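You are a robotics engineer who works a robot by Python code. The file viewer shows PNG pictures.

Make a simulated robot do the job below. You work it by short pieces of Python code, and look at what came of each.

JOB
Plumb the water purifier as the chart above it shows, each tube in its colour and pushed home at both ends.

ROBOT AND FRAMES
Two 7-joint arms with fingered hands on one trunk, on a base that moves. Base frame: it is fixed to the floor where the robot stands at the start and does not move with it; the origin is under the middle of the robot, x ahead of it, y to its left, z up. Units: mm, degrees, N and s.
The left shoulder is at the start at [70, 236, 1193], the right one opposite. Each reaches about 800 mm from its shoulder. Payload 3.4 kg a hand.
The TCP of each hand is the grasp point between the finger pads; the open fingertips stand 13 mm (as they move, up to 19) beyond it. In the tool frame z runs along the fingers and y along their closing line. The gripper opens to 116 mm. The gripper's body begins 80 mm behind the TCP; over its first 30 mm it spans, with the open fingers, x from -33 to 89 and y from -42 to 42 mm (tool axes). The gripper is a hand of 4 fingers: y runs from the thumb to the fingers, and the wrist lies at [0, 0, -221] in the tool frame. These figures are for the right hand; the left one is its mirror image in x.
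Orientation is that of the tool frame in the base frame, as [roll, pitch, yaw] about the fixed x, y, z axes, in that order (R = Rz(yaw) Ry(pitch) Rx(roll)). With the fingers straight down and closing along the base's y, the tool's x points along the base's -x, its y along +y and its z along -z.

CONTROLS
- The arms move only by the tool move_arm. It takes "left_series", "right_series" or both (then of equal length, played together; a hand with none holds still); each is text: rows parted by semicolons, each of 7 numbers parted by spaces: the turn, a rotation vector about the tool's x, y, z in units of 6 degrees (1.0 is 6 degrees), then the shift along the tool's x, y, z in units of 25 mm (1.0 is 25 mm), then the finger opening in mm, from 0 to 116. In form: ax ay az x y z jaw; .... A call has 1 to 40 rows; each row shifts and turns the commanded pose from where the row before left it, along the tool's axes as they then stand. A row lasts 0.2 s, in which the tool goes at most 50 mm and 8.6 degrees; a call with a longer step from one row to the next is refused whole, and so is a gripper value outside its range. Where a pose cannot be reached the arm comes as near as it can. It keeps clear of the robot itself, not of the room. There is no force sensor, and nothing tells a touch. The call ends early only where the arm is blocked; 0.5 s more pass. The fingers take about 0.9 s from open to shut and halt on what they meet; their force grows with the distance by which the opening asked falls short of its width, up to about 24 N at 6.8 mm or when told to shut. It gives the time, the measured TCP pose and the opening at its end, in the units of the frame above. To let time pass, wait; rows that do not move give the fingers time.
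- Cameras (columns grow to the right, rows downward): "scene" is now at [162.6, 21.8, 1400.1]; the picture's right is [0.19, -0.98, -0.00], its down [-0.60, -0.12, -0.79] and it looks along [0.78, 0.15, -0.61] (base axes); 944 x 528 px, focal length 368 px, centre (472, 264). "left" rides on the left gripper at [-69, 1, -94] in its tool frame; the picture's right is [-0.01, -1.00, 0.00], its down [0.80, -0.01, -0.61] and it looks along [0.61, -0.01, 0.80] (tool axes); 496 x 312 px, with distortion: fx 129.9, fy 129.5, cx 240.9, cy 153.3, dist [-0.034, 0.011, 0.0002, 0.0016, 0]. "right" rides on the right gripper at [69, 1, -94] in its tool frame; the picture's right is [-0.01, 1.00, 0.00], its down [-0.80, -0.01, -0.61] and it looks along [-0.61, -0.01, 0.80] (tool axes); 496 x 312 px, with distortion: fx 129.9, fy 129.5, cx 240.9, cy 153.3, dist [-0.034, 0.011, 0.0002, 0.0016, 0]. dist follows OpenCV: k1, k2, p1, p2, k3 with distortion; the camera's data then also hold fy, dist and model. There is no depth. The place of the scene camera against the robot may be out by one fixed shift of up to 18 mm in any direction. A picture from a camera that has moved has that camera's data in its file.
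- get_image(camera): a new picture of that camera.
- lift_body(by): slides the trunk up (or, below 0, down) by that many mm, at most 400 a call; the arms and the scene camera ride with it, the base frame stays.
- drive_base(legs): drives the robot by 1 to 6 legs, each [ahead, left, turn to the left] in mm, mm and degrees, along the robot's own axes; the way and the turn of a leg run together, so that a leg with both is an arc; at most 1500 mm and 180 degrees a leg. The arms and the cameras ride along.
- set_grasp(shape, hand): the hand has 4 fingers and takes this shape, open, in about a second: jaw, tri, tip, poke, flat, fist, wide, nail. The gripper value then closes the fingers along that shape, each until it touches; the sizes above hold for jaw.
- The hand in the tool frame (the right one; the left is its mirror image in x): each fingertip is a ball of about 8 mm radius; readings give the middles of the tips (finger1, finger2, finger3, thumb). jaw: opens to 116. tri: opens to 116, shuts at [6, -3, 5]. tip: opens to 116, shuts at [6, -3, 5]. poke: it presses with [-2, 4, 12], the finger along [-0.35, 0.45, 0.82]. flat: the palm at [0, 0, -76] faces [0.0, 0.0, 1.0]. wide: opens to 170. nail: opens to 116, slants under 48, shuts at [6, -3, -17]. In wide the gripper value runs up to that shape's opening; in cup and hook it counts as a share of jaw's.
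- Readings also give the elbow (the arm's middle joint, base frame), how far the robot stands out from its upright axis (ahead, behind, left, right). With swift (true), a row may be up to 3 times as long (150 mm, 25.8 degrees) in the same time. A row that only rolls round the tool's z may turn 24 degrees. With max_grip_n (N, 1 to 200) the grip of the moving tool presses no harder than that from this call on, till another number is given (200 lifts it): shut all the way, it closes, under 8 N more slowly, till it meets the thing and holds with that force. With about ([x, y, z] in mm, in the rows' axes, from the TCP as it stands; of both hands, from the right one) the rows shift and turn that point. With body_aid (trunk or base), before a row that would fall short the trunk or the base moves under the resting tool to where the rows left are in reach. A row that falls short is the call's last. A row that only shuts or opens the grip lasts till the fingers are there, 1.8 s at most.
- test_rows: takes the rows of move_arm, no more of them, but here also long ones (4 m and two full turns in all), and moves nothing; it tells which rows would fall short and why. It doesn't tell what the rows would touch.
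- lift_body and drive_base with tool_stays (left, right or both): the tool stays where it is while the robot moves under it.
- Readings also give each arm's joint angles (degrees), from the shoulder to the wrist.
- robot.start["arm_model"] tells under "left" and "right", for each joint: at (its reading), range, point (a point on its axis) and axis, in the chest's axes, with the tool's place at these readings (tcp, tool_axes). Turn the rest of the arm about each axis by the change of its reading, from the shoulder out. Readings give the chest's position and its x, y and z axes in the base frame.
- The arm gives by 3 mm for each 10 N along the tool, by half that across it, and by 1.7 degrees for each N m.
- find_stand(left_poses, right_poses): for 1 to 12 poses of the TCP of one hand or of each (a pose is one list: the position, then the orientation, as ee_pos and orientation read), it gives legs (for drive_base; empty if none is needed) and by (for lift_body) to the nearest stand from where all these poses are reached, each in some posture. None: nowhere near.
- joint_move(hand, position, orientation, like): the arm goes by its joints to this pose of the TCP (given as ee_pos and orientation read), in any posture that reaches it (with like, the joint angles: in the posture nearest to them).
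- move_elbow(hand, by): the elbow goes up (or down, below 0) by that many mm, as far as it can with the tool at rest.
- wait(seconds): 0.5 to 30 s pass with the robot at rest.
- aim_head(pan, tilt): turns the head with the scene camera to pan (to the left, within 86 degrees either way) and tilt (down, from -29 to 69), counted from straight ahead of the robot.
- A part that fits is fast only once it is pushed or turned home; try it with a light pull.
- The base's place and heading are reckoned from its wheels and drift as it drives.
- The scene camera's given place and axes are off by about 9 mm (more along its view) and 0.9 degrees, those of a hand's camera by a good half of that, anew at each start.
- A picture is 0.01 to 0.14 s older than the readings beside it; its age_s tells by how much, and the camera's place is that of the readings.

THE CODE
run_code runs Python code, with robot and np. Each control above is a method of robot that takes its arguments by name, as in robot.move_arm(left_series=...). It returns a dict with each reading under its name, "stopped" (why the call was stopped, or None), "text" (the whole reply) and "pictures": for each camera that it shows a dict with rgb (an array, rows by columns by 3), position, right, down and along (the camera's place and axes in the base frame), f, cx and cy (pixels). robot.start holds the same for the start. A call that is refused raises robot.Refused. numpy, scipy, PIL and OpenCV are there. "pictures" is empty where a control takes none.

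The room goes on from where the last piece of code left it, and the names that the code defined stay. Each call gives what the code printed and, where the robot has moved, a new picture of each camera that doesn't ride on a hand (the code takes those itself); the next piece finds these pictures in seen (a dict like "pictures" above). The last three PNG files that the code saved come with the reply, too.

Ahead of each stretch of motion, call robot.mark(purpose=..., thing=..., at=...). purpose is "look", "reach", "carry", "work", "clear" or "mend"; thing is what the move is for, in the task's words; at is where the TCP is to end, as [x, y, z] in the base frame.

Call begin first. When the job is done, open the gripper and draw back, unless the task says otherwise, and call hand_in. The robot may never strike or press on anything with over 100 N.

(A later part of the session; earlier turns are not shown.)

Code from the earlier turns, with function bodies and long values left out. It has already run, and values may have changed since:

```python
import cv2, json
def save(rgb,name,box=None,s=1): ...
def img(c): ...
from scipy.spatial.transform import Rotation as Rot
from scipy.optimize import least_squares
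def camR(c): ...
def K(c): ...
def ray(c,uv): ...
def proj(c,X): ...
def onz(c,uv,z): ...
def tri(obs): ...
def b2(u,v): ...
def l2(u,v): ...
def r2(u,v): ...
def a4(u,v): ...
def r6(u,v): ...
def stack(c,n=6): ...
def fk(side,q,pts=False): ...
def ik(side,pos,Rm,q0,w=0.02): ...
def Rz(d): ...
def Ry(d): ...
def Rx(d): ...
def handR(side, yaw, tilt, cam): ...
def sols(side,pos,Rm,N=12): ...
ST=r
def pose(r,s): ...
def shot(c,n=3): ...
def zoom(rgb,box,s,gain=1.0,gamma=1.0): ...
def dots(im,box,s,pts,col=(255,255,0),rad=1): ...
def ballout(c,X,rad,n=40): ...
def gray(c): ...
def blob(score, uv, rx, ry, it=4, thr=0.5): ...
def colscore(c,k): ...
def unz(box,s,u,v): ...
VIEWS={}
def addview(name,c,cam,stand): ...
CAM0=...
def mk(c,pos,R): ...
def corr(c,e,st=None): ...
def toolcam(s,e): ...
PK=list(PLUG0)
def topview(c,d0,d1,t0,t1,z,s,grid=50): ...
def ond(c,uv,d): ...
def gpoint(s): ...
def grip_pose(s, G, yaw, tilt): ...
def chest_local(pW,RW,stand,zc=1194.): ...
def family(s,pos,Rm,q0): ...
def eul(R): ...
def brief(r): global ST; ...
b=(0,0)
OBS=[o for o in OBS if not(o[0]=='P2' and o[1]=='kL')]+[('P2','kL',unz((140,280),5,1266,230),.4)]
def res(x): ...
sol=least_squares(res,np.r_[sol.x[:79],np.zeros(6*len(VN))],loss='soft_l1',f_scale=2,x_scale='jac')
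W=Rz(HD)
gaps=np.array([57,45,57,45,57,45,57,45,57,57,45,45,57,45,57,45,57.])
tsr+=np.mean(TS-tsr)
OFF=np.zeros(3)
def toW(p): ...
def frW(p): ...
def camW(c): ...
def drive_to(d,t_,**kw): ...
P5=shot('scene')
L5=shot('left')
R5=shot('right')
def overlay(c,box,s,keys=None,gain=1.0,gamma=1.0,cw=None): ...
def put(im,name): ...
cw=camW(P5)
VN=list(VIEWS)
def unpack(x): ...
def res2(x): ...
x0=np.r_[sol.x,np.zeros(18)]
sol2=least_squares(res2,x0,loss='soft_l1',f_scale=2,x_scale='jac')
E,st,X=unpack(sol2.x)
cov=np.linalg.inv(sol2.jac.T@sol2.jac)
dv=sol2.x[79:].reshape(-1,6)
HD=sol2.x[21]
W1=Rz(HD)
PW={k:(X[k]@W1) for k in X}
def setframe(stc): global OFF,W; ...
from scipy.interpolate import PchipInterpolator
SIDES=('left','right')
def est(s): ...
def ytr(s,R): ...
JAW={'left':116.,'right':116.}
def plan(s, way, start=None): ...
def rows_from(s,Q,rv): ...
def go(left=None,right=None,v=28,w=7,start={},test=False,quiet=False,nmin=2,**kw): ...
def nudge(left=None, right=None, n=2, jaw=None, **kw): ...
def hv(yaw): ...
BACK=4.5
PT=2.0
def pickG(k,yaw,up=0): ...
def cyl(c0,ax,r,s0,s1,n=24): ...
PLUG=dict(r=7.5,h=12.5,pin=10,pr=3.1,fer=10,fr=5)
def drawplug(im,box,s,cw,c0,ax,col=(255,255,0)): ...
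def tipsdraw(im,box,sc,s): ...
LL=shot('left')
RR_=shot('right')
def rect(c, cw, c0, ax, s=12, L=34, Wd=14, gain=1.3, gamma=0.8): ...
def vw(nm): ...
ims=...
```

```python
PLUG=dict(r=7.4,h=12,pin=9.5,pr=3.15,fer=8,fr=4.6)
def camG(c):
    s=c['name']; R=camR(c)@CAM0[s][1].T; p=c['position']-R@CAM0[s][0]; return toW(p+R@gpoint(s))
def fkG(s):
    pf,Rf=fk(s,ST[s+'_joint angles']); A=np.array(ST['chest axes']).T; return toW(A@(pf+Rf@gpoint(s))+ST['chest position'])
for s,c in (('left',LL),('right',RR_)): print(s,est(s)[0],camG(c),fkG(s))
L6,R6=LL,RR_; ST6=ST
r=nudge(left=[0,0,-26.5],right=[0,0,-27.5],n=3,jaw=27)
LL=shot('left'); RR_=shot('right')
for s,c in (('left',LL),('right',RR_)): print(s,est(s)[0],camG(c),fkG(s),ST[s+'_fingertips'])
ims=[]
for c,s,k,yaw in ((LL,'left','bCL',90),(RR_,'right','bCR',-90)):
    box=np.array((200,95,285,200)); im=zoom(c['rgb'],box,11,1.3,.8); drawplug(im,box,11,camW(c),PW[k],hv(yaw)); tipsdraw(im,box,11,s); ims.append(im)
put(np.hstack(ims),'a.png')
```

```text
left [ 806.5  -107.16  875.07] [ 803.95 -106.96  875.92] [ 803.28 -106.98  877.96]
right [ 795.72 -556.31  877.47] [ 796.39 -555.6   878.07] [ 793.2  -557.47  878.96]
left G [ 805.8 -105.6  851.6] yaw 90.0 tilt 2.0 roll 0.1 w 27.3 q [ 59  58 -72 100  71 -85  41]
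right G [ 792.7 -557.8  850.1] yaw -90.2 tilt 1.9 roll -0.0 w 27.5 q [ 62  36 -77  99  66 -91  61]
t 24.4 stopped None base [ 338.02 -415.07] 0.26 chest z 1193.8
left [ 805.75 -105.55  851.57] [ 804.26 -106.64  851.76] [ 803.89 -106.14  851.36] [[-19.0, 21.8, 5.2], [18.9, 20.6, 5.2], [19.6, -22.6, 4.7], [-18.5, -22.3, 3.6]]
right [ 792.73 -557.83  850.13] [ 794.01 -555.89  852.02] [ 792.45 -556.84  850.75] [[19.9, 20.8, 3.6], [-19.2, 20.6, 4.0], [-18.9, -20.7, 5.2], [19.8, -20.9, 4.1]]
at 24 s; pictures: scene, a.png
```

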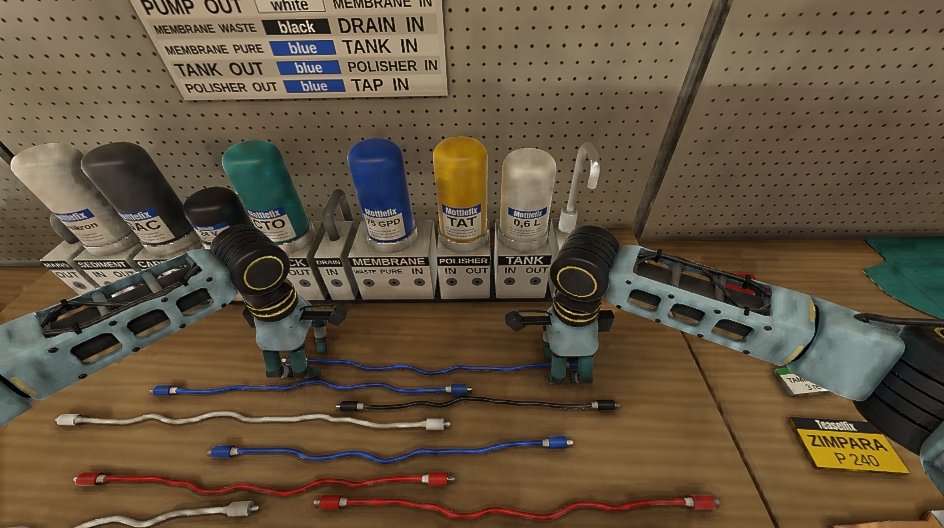

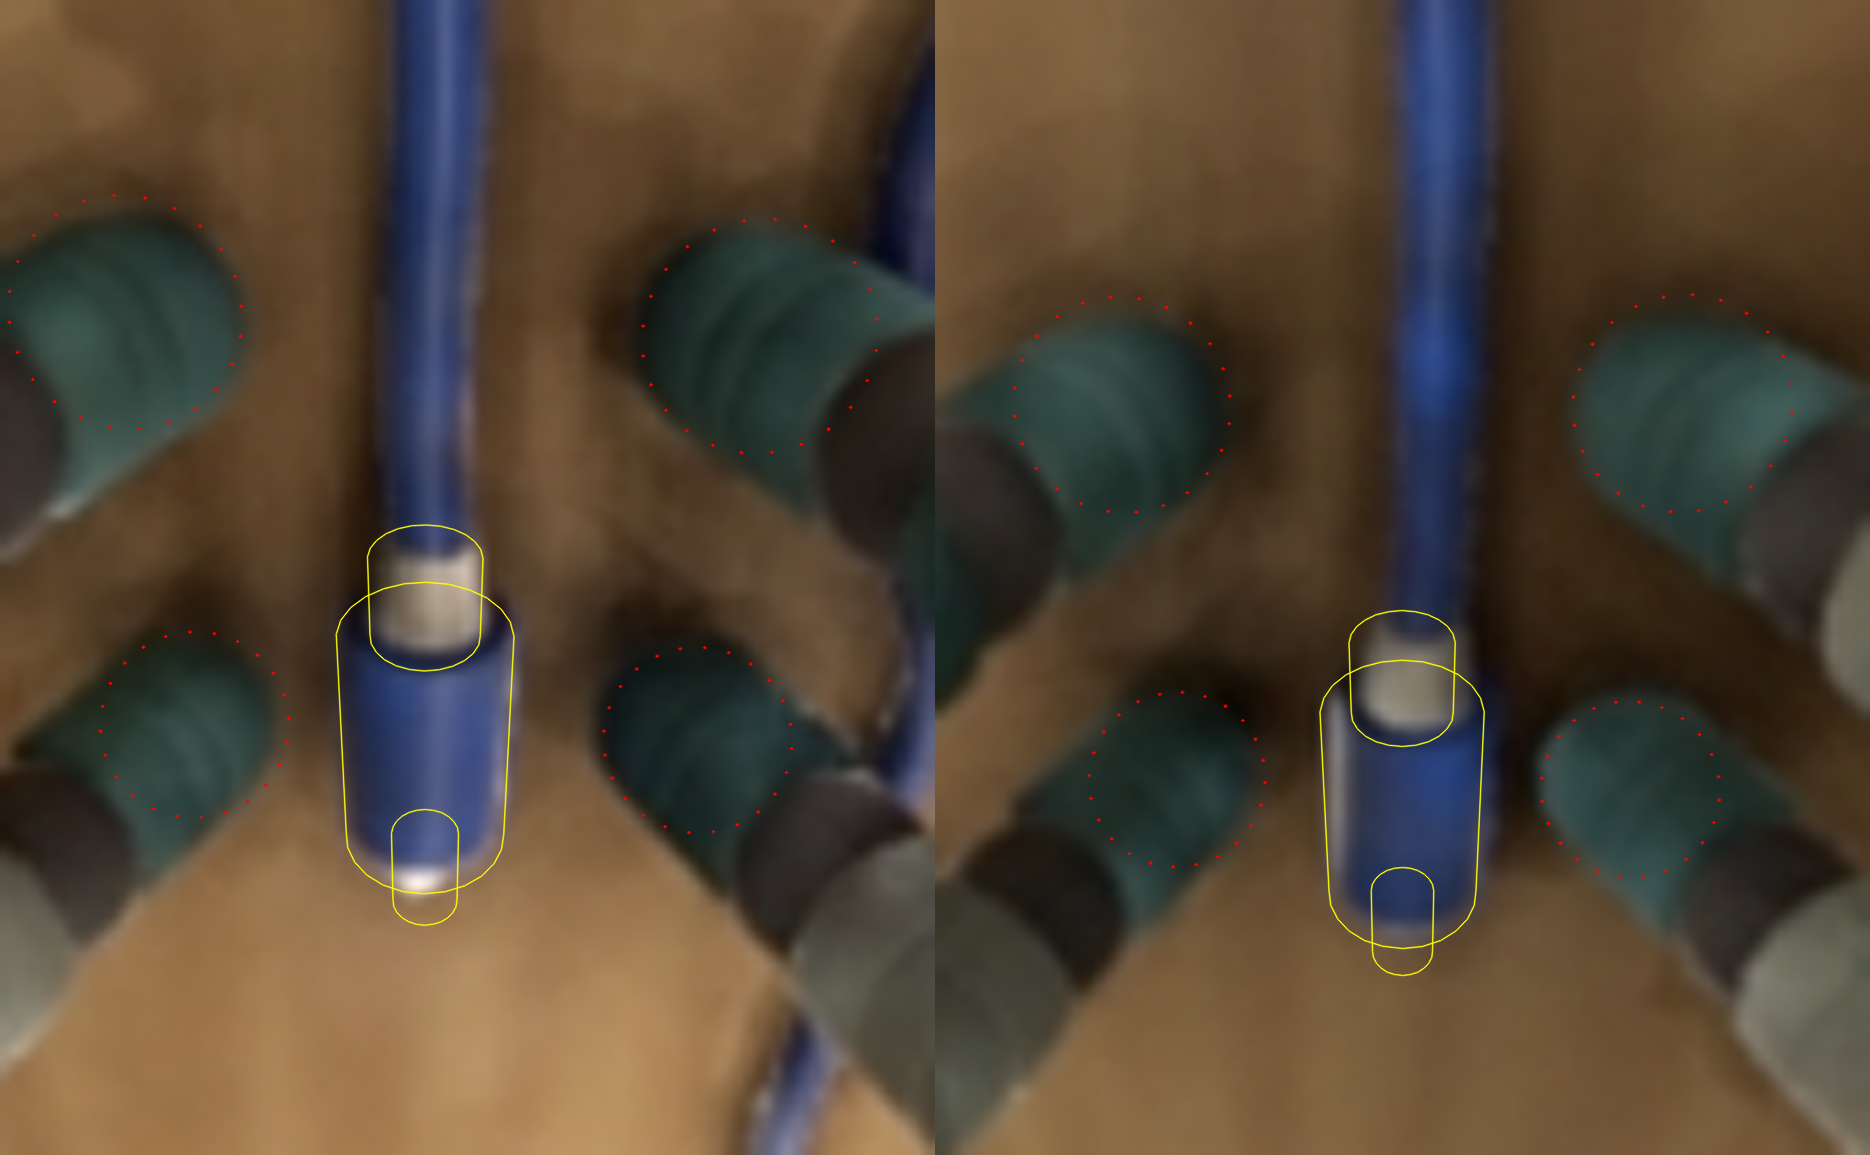

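```python
L7,R7=LL,RR_
put(np.vstack([overlay(L6,(0,0,300,160),3.1,gain=1.3),overlay(L7,(0,0,300,160),3.1,gain=1.3)]),'a.png')
put(np.vstack([overlay(R6,(196,0,496,160),3.1,gain=1.3),overlay(R7,(196,0,496,160),3.1,gain=1.3)]),'b.png')
```

```text
at 24 s; pictures: a.png, b.png
```

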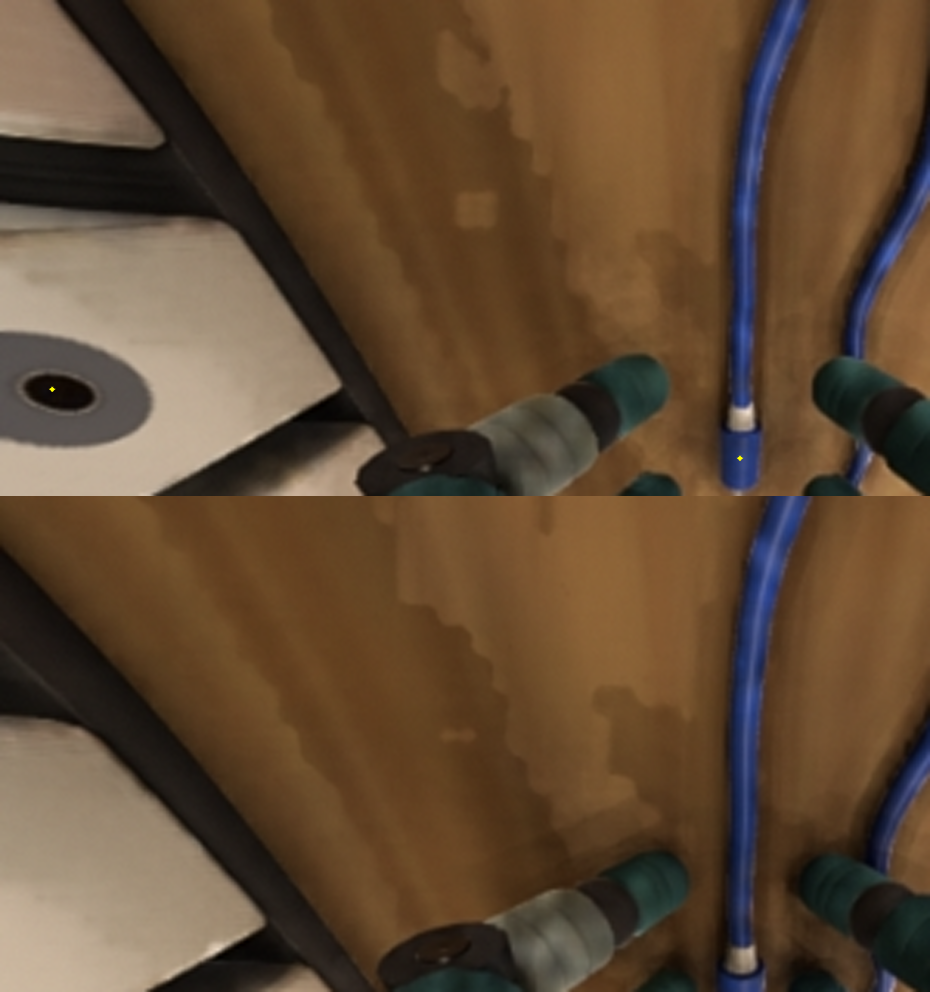

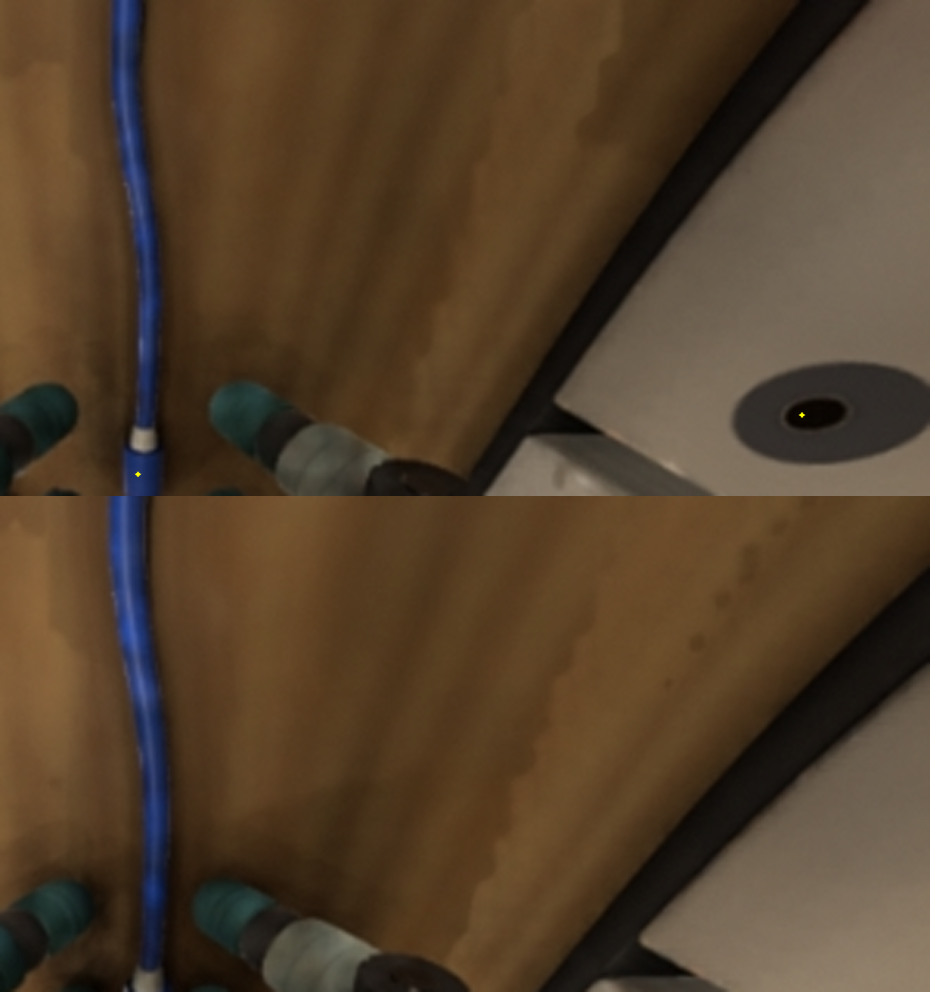

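```python
r=nudge(left=[0,-2.6,-0.6],right=[0.5,2.6,-0.8],n=1,jaw=24)
L8=shot('left'); R8=shot('right')
r=nudge(left=[0,0,0],right=[0,0,0],n=1,jaw=0)
L9=shot('left'); R9=shot('right')
for s in SIDES: print(ST[s+'_fingertips'])
def plugview(c,s,P=None,ax=None,box=np.array((205,105,280,200)),sc=6,gain=1.3,tips=False):
    im=zoom(c['rgb'],box,sc,gain,.8)
    if P is not None: drawplug(im,box,sc,toolcam(s,E[s]),np.array(P,float),np.array(ax,float))
    if tips: tipsdraw(im,box,sc,s)
    return im
put(np.hstack([plugview(L8,'left'),plugview(L9,'left',tips=True),plugview(R8,'right'),plugview(R9,'right',tips=True)]),'a.png')
```

```text
left G [ 805.  -109.4  849.5] yaw 90.1 tilt 2.1 roll -0.1 w 19.4 q [ 59  57 -72 100  71 -86  41]
right G [ 795.2 -554.9  849.1] yaw -90.0 tilt 2.0 roll -0.1 w 22.6 q [ 62  35 -77  99  66 -91  62]
t 25.1 stopped None base [ 338.02 -415.07] 0.26 chest z 1193.2
left G [ 804.7 -109.   850.6] yaw 90.0 tilt 1.8 roll -0.2 w 8.4 q [ 59  57 -72 100  71 -86  41]
right G [ 795.5 -554.8  850. ] yaw -90.1 tilt 1.7 roll 0.1 w 8.8 q [ 62  35 -77  99  66 -91  61]
t 26.2 stopped None base [ 338.02 -415.07] 0.26 chest z 1193.0
[[-19.6, 13.1, 5.7], [19.2, 14.0, 5.1], [19.1, -13.8, 5.1], [-19.3, -11.3, 4.9]]
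[[19.1, 14.5, 4.6], [-19.3, 13.4, 4.7], [-18.7, -14.7, 4.4], [19.5, -11.0, 5.4]]
at 26 s; pictures: scene, a.png
```

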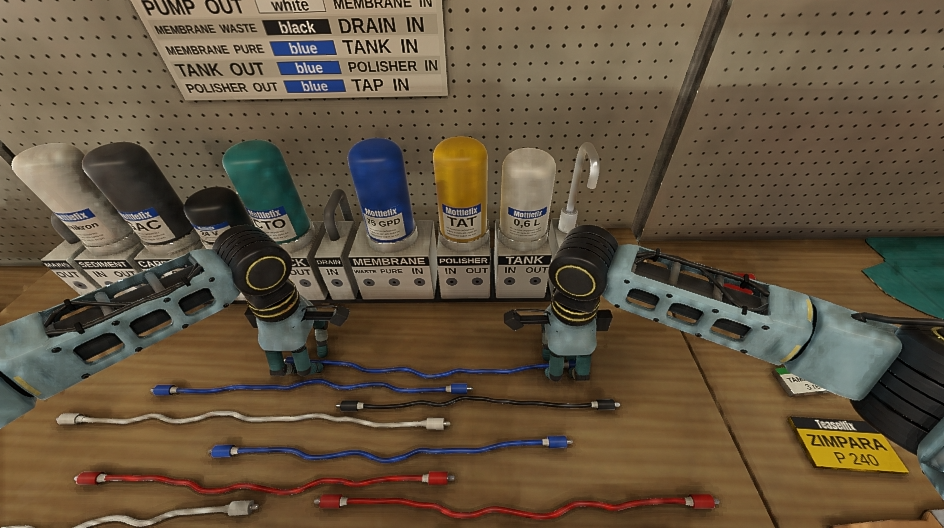

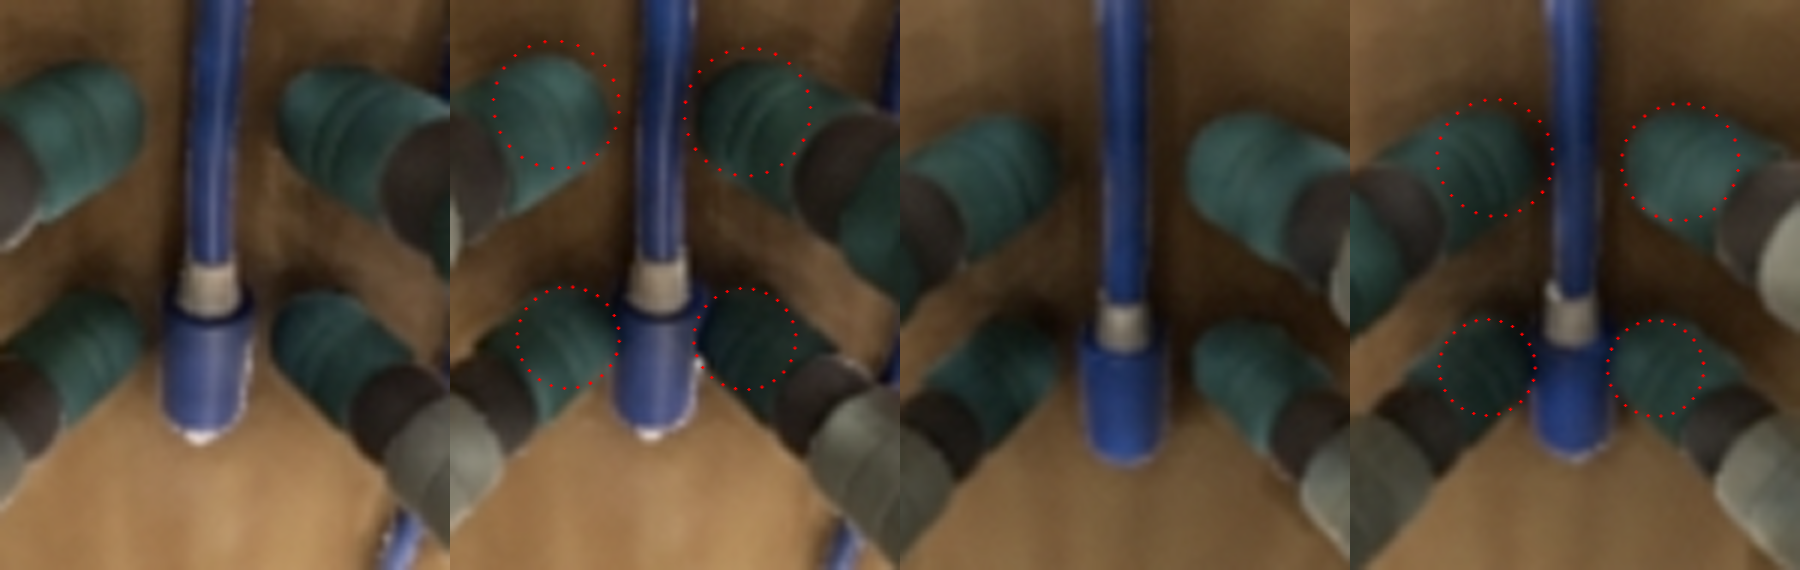

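```python
robot.mark(purpose="carry",thing="blue tube",at=frW(PW[17]-[35,0,0]).tolist())
r=go(left=[((805,-112,880),90,2,0),((815,-190,975),55,3,0)],right=[((795,-553,880),-90,2,0),((815,-575,975),-55,3,0)],v=25,w=6)
LL=shot('left'); RR_=shot('right')
put(np.hstack([plugview(L9,'left'),plugview(LL,'left'),plugview(R9,'right'),plugview(RR_,'right')]),'a.png')
save(np.hstack([LL['rgb'],RR_['rgb']]),'b.png',None,1.9)
```

```text
left G [ 814.1 -191.2  971.9] yaw 54.9 tilt 3.4 roll 0.3 w 0.0 q [  74   49  -70  108   79 -101   20]
right G [ 813.8 -574.5  973.4] yaw -55.0 tilt 3.0 roll -0.3 w 0.0 q [  75   40  -71  105   78 -103   27]
t 28.8 stopped None base [ 338.02 -415.07] 0.26 chest z 1193.5
at 29 s; pictures: scene, a.png, b.png
```

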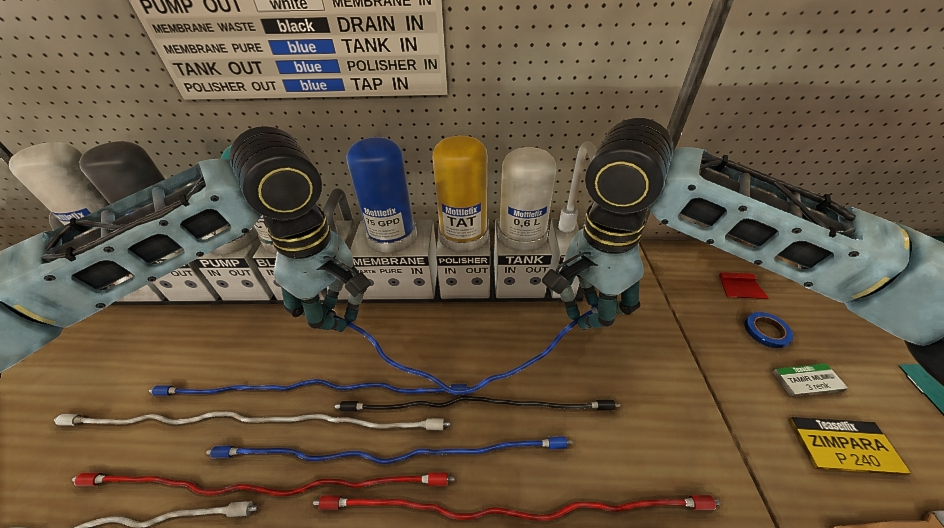

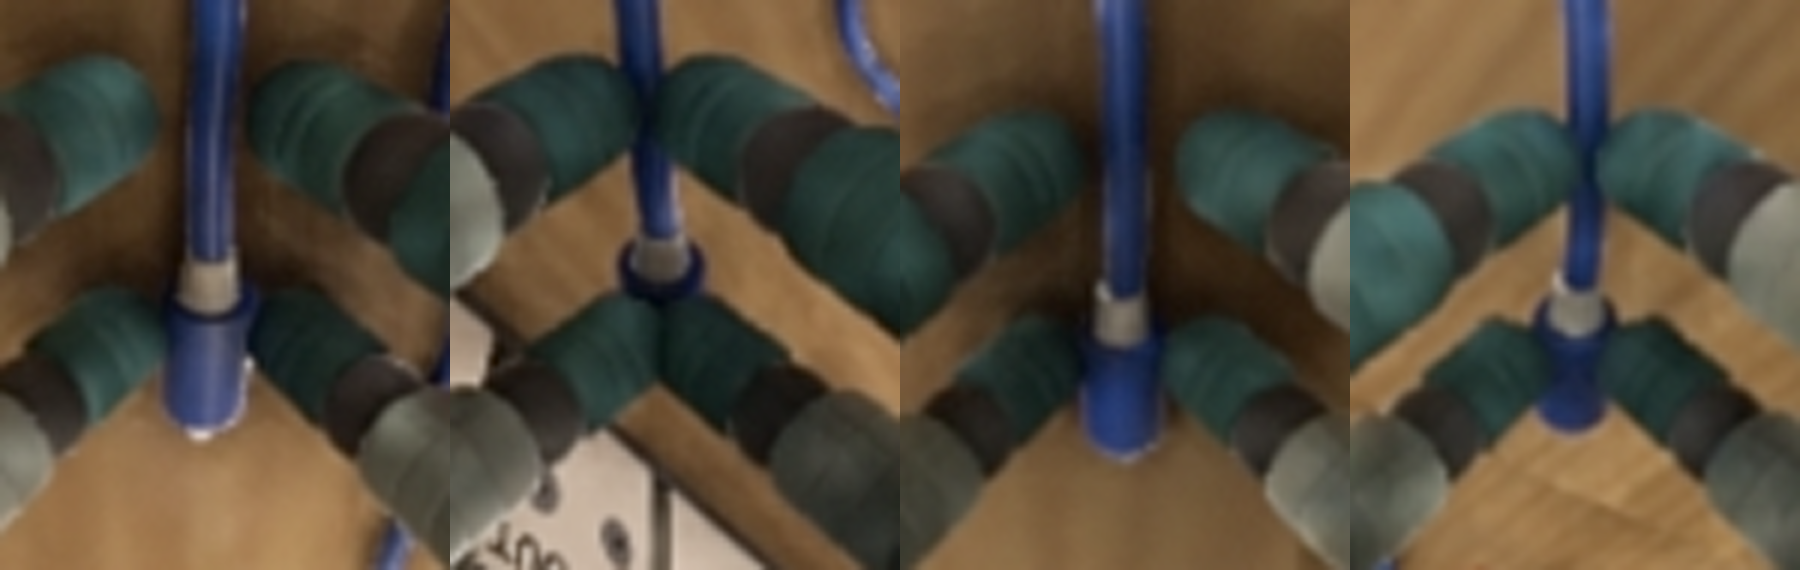

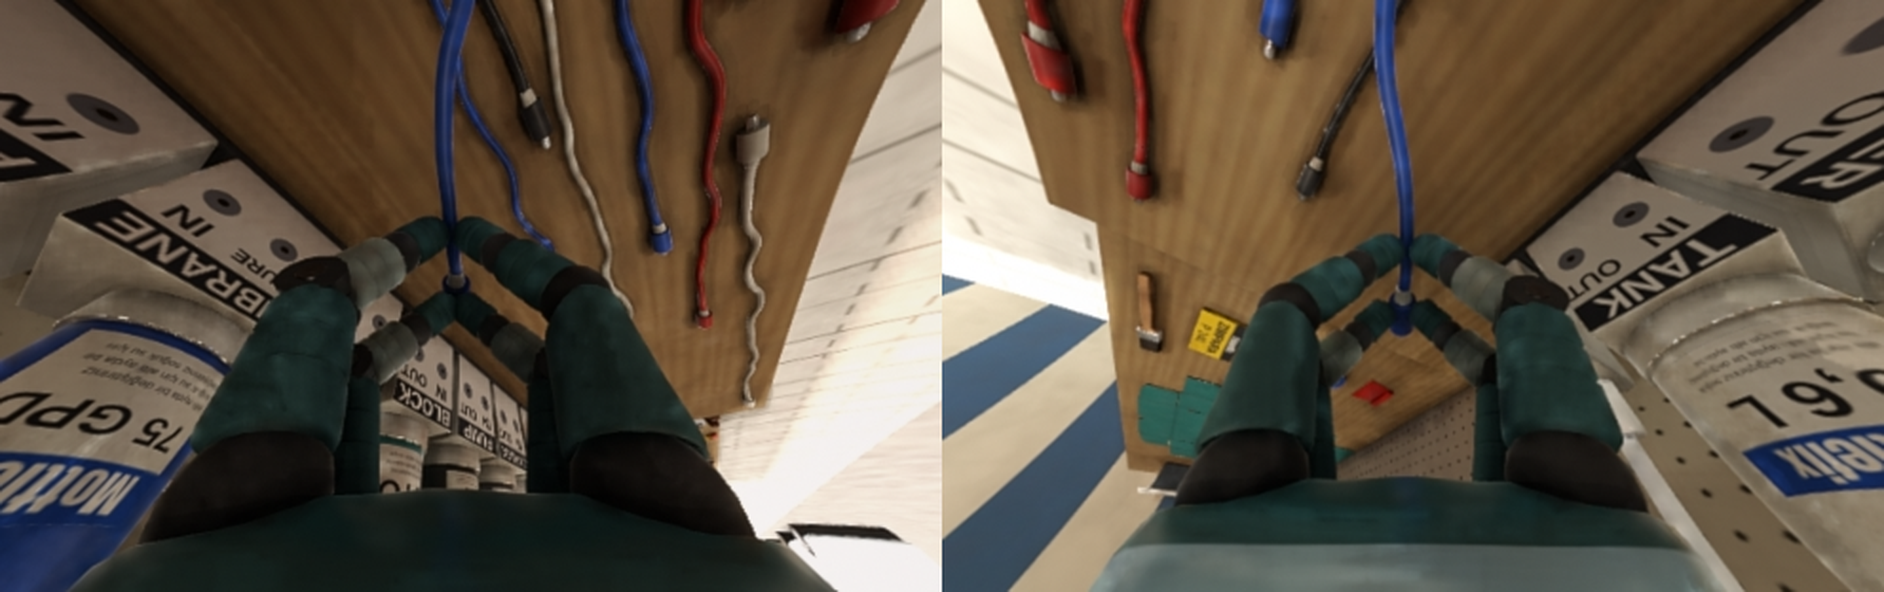

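```python
for s in SIDES: print(ST[s+'_fingertips'])
P10=shot('scene'); L10=shot('left'); R10=shot('right')
put(np.hstack([zoom(P10['rgb'],(270,260,390,360),8,1.5,.7),zoom(P10['rgb'],(535,255,655,355),8,1.5,.7)]),'a.png')
put(np.hstack([plugview(L10,'left',sc=12,gain=1.8,tips=True),plugview(R10,'right',sc=12,gain=1.8,tips=True)]),'b.png')
print(r['text'])
```

```text
[[-19.2, 9.9, 6.4], [19.1, 6.1, 4.1], [19.2, -7.6, 2.9], [-18.8, -7.1, 6.4]]
[[19.0, 10.6, 5.6], [-19.0, 10.8, 4.4], [-19.1, -11.2, 3.5], [19.6, -7.0, 5.7]]
t: 28.8
left_ee_pos: [825.4, 57.2, 975.5]
left_orientation: [179.7, -3.4, 73.2]
left_width: 0.0
left_shape: jaw
left_fingertips: [[-19.2, 9.9, 6.4], [19.1, 6.1, 4.1], [19.2, -7.6, 2.9], [-18.8, -7.1, 6.4]]
left_joint angles: [73.8, 49.2, -69.8, 108.0, 78.8, -101.4, 20.3]
left_elbow: [563.8, 204.9, 1144.9]
right_ee_pos: [935.4, -277.0, 977.1]
right_orientation: [-179.7, 3.0, 143.3]
right_width: 0.0
right_shape: jaw
right_fingertips: [[19.0, 10.6, 5.6], [-19.0, 10.8, 4.4], [-19.1, -11.2, 3.5], [19.6, -7.0, 5.7]]
right_joint angles: [74.9, 39.5, -71.2, 105.0, 78.2, -103.2, 27.2]
right_elbow: [848.2, -560.3, 1142.7]
left joints allow a turn about the tool's z of: [190.0, -150.0]
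right joints allow a turn about the tool's z of: [150.0, -200.0]
trunk travel left (down, up): [-701.0, 239.0]
robot x, y, heading: [449.0, -286.2, 18.6]
stands out: [522.0, 263.0, 497.0, 459.0]
chest position: [451.4, -282.2, 1193.5]
chest axes: [[0.9484, 0.3171, -0.003], [-0.3171, 0.9484, -0.0002], [0.0028, 0.0012, 1.0]]
head pan, tilt: [0.0, 45.0]
at 29 s; pictures: a.png, b.png
```

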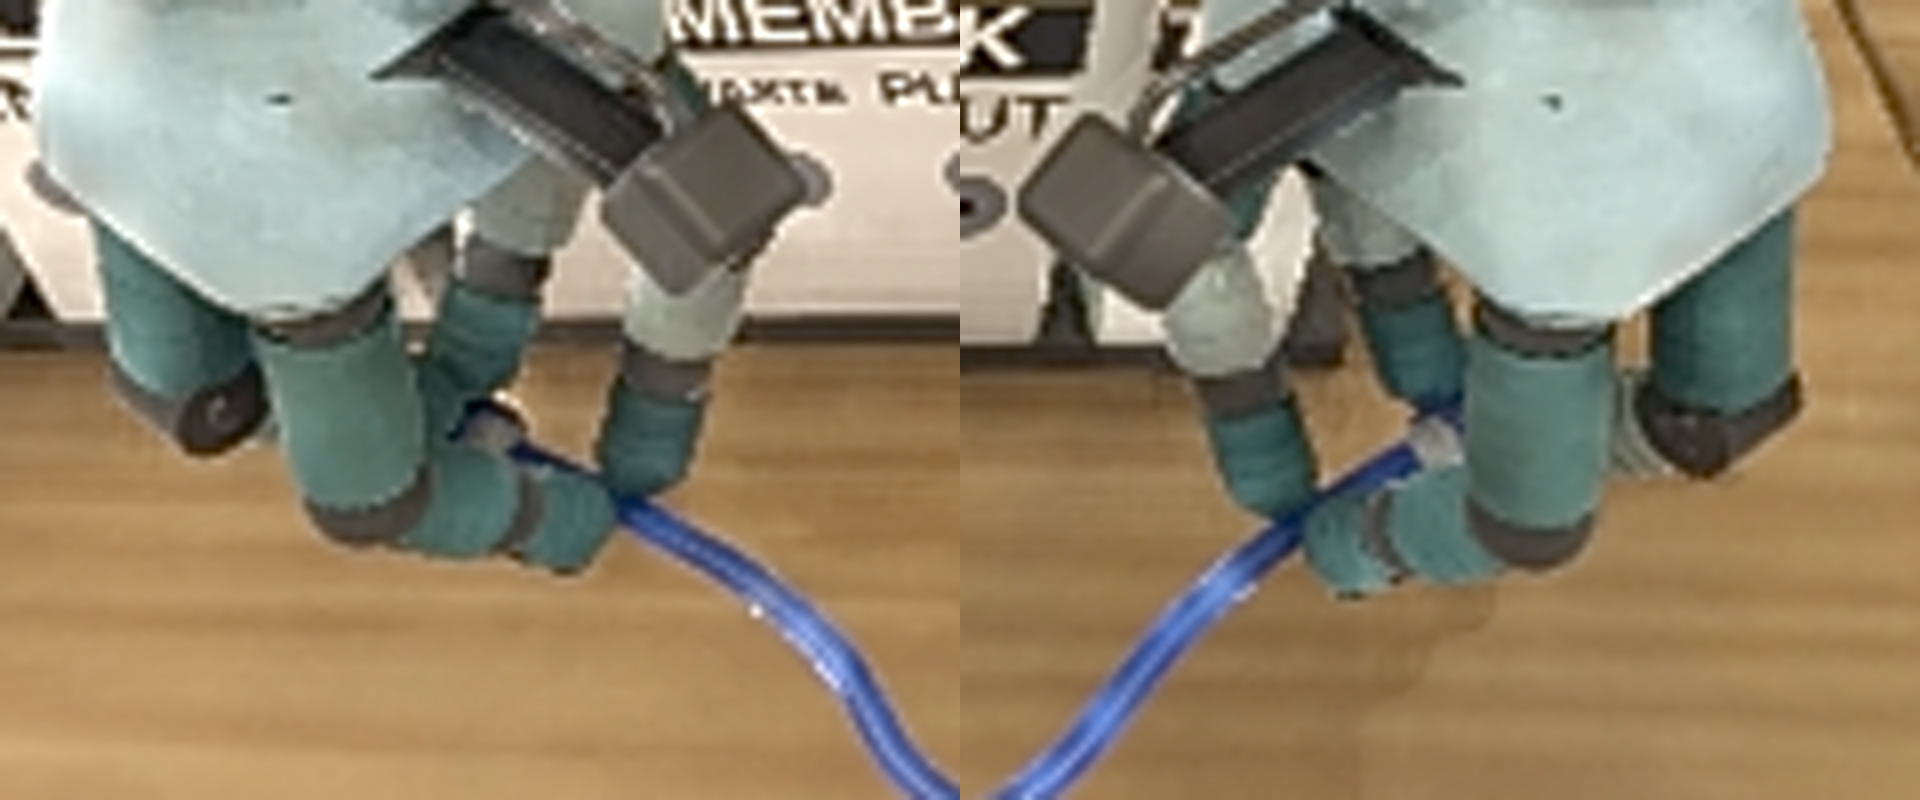

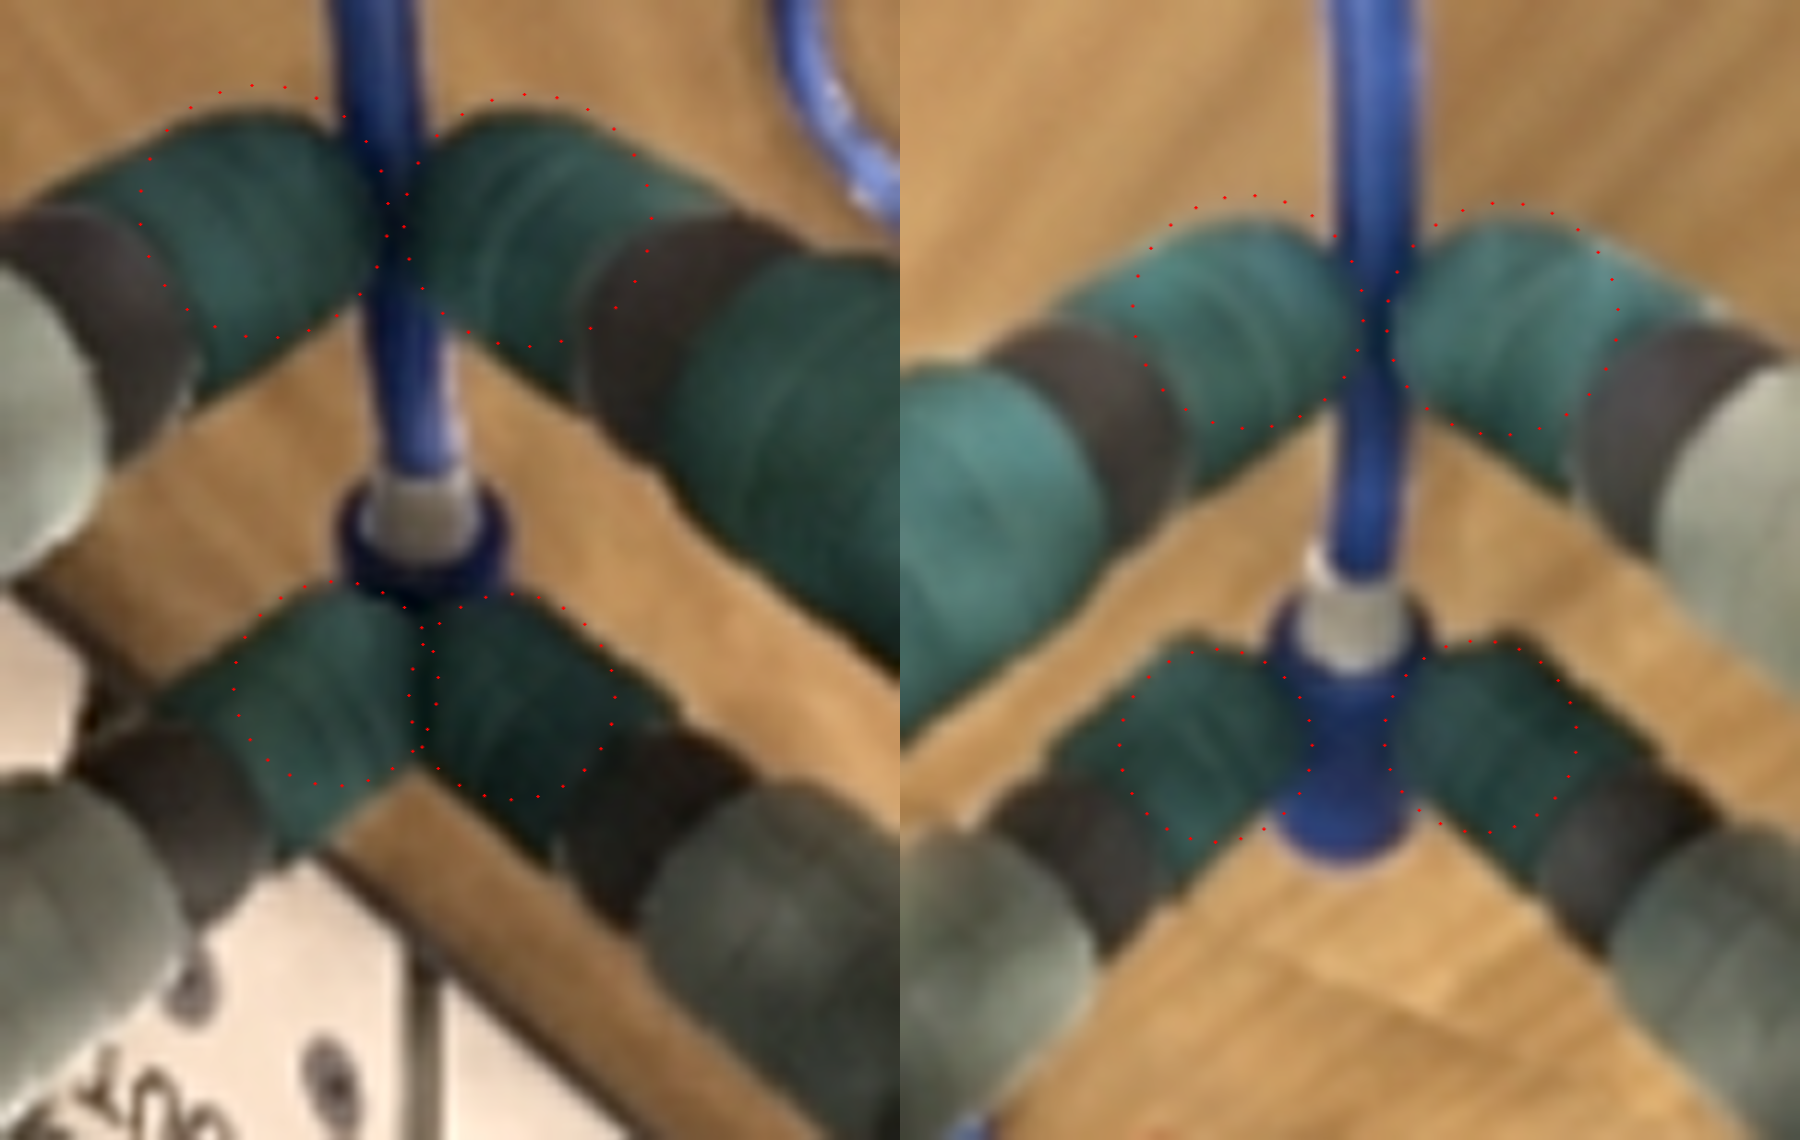

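```python
robot.mark(purpose="mend",thing="blue tube",at=frW([828,-560,865]).tolist())
r=go(left=[((828,-150,915),72,1,0),((828,-148,862),72,0,0)],right=[((828,-580,915),-72,1,0),((828,-582,859),-72,0,0)],v=22,w=6)
r=go(left=[((828,-148,862),72,0,28),((828,-148,872),72,0,34),((826,-148,895),72,0,60)],right=[((828,-582,859),-72,0,28),((828,-582,870),-72,0,34),((826,-582,895),-72,0,60)],v=10,nmin=5)
r=robot.set_grasp(shape='nail',hand='left'); r=robot.set_grasp(shape='nail',hand='right'); brief(r)
JAW={'left':116.,'right':116.}
for s in SIDES: print(ST[s+'_fingertips'])
LL=shot('left'); RR_=shot('right'); PP=shot('scene')
save(np.hstack([LL['rgb'],RR_['rgb']]),'b.png',None,1.9)
```

```text
left G [ 829.2 -147.9  863.3] yaw 71.9 tilt 0.3 roll -0.4 w 0.0 q [ 62  51 -72  97  72 -88  26]
right G [ 828.3 -582.2  857.1] yaw -71.9 tilt 0.3 roll 0.3 w 0.0 q [ 64  39 -76  96  69 -89  37]
t 31.6 stopped None base [ 338.02 -415.07] 0.26 chest z 1193.5
left G [ 824.8 -148.7  895.4] yaw 72.0 tilt -0.1 roll 0.4 w 59.5 q [ 66  53 -72 101  75 -90  27]
right G [ 827.4 -582.9  896.3] yaw -72.0 tilt -0.4 roll -0.2 w 59.3 q [ 67  39 -73  98  73 -94  37]
t 33.4 stopped None base [ 338.02 -415.07] 0.26 chest z 1193.8
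left G [ 824.8 -148.6  895.4] yaw 72.0 tilt -0.1 roll 0.2 w 114.6 q [ 66  53 -72 101  75 -90  27]
right G [ 827.3 -582.7  896.3] yaw -72.0 tilt -0.2 roll -0.2 w 115.9 q [ 67  39 -73  98  73 -94  37]
t 35.2 stopped None base [ 338.02 -415.07] 0.26 chest z 1193.8
[[-18.8, 65.9, 3.6], [18.7, 65.7, 4.9], [19.6, -66.7, 3.6], [-18.7, -65.4, 5.4]]
[[19.0, 65.2, 4.6], [-19.2, 65.8, 5.3], [-18.2, -64.2, 4.4], [19.4, -65.4, 4.8]]
at 35 s; pictures: scene, b.png
```

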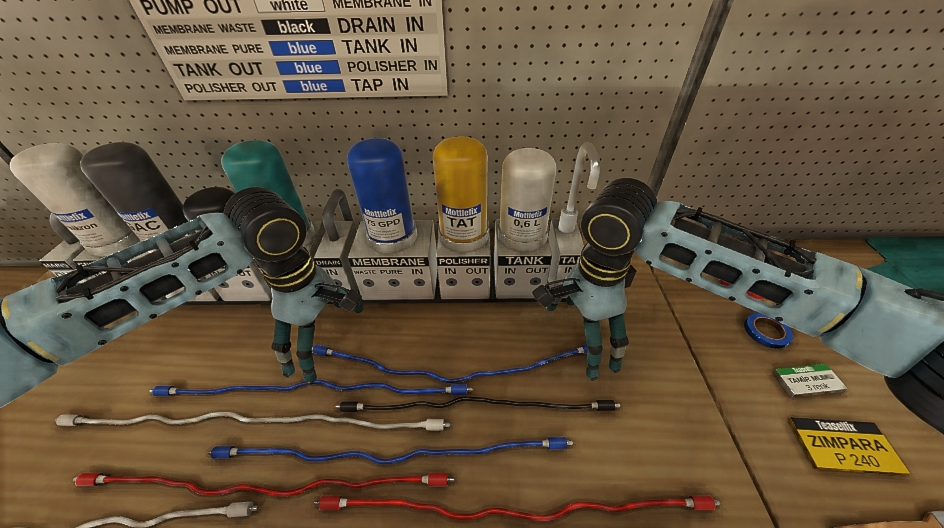

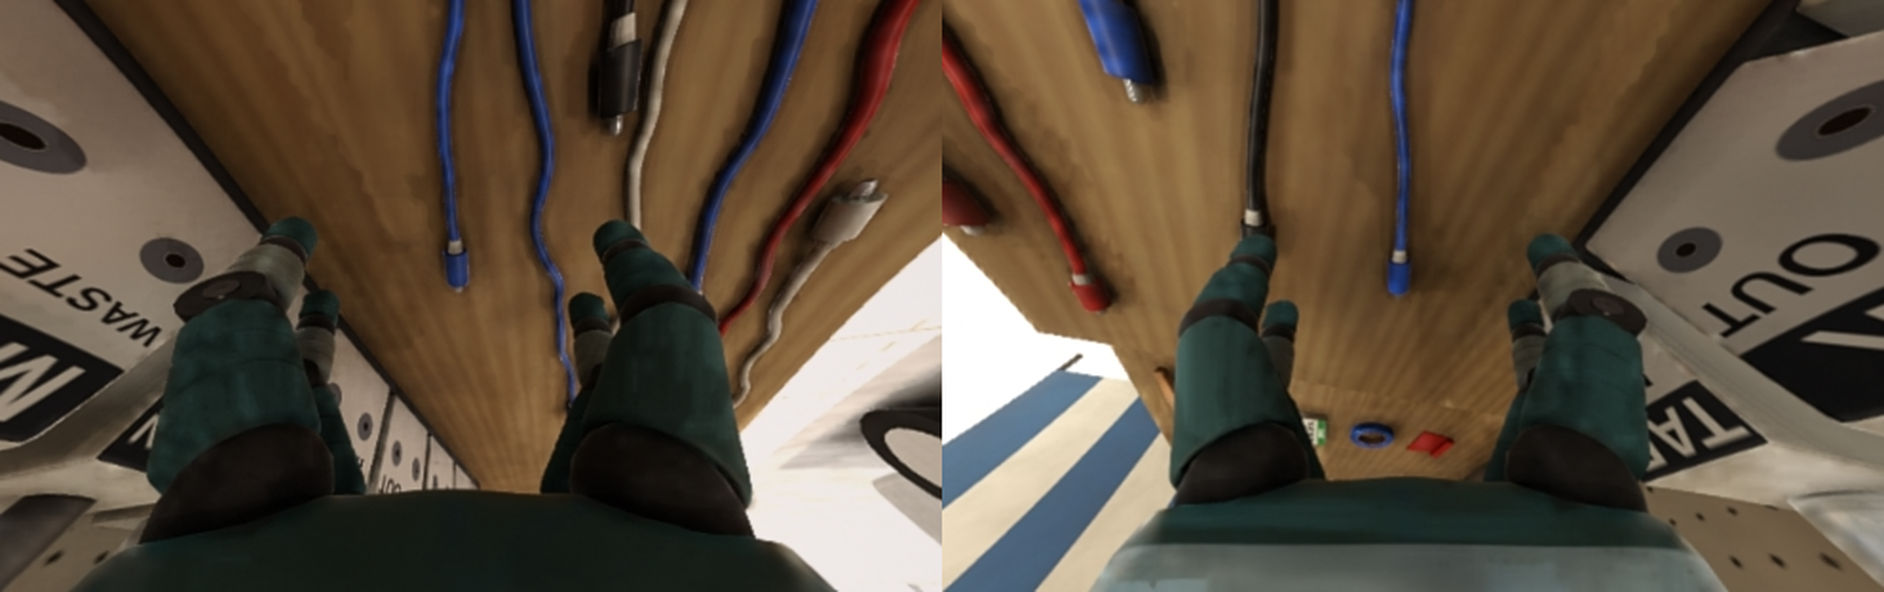

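```python
robot.mark(purpose="reach",thing="blue tube",at=frW([828,-560,835]).tolist())
r=nudge(left=[2,0,-30],right=[1,0,-30],n=4,jaw=25)
for s in SIDES: print(ST[s+'_fingertips'])
LL=shot('left'); RR_=shot('right'); PP=shot('scene')
bx=np.array((160,90,320,230))
put(np.hstack([plugview(LL,'left',box=bx,tips=True,gain=1.6),plugview(RR_,'right',box=bx,tips=True,gain=1.6)]),'a.png')
put(np.hstack([zoom(PP['rgb'],(265,290,385,390),8,1.5,.7),zoom(PP['rgb'],(525,290,645,390),8,1.5,.7)]),'b.png')
```

```text
left G [ 826.3 -147.6  862.5] yaw 72.0 tilt -0.1 roll 0.2 w 30.3 q [ 63  52 -73  98  73 -87  26]
right G [ 827.9 -581.1  865.4] yaw -72.0 tilt -0.2 roll -0.2 w 31.6 q [ 66  39 -76  96  71 -90  37]
t 36.6 stopped None base [ 338.02 -415.07] 0.26 chest z 1192.3
[[-18.7, 24.3, -15.2], [20.0, 26.3, -16.1], [19.3, -24.0, -15.1], [-18.4, -23.0, -17.2]]
[[18.8, 24.2, -16.2], [-18.7, 25.2, -17.0], [-18.7, -24.0, -15.6], [19.4, -22.6, -16.9]]
at 37 s; pictures: scene, a.png, b.png
```

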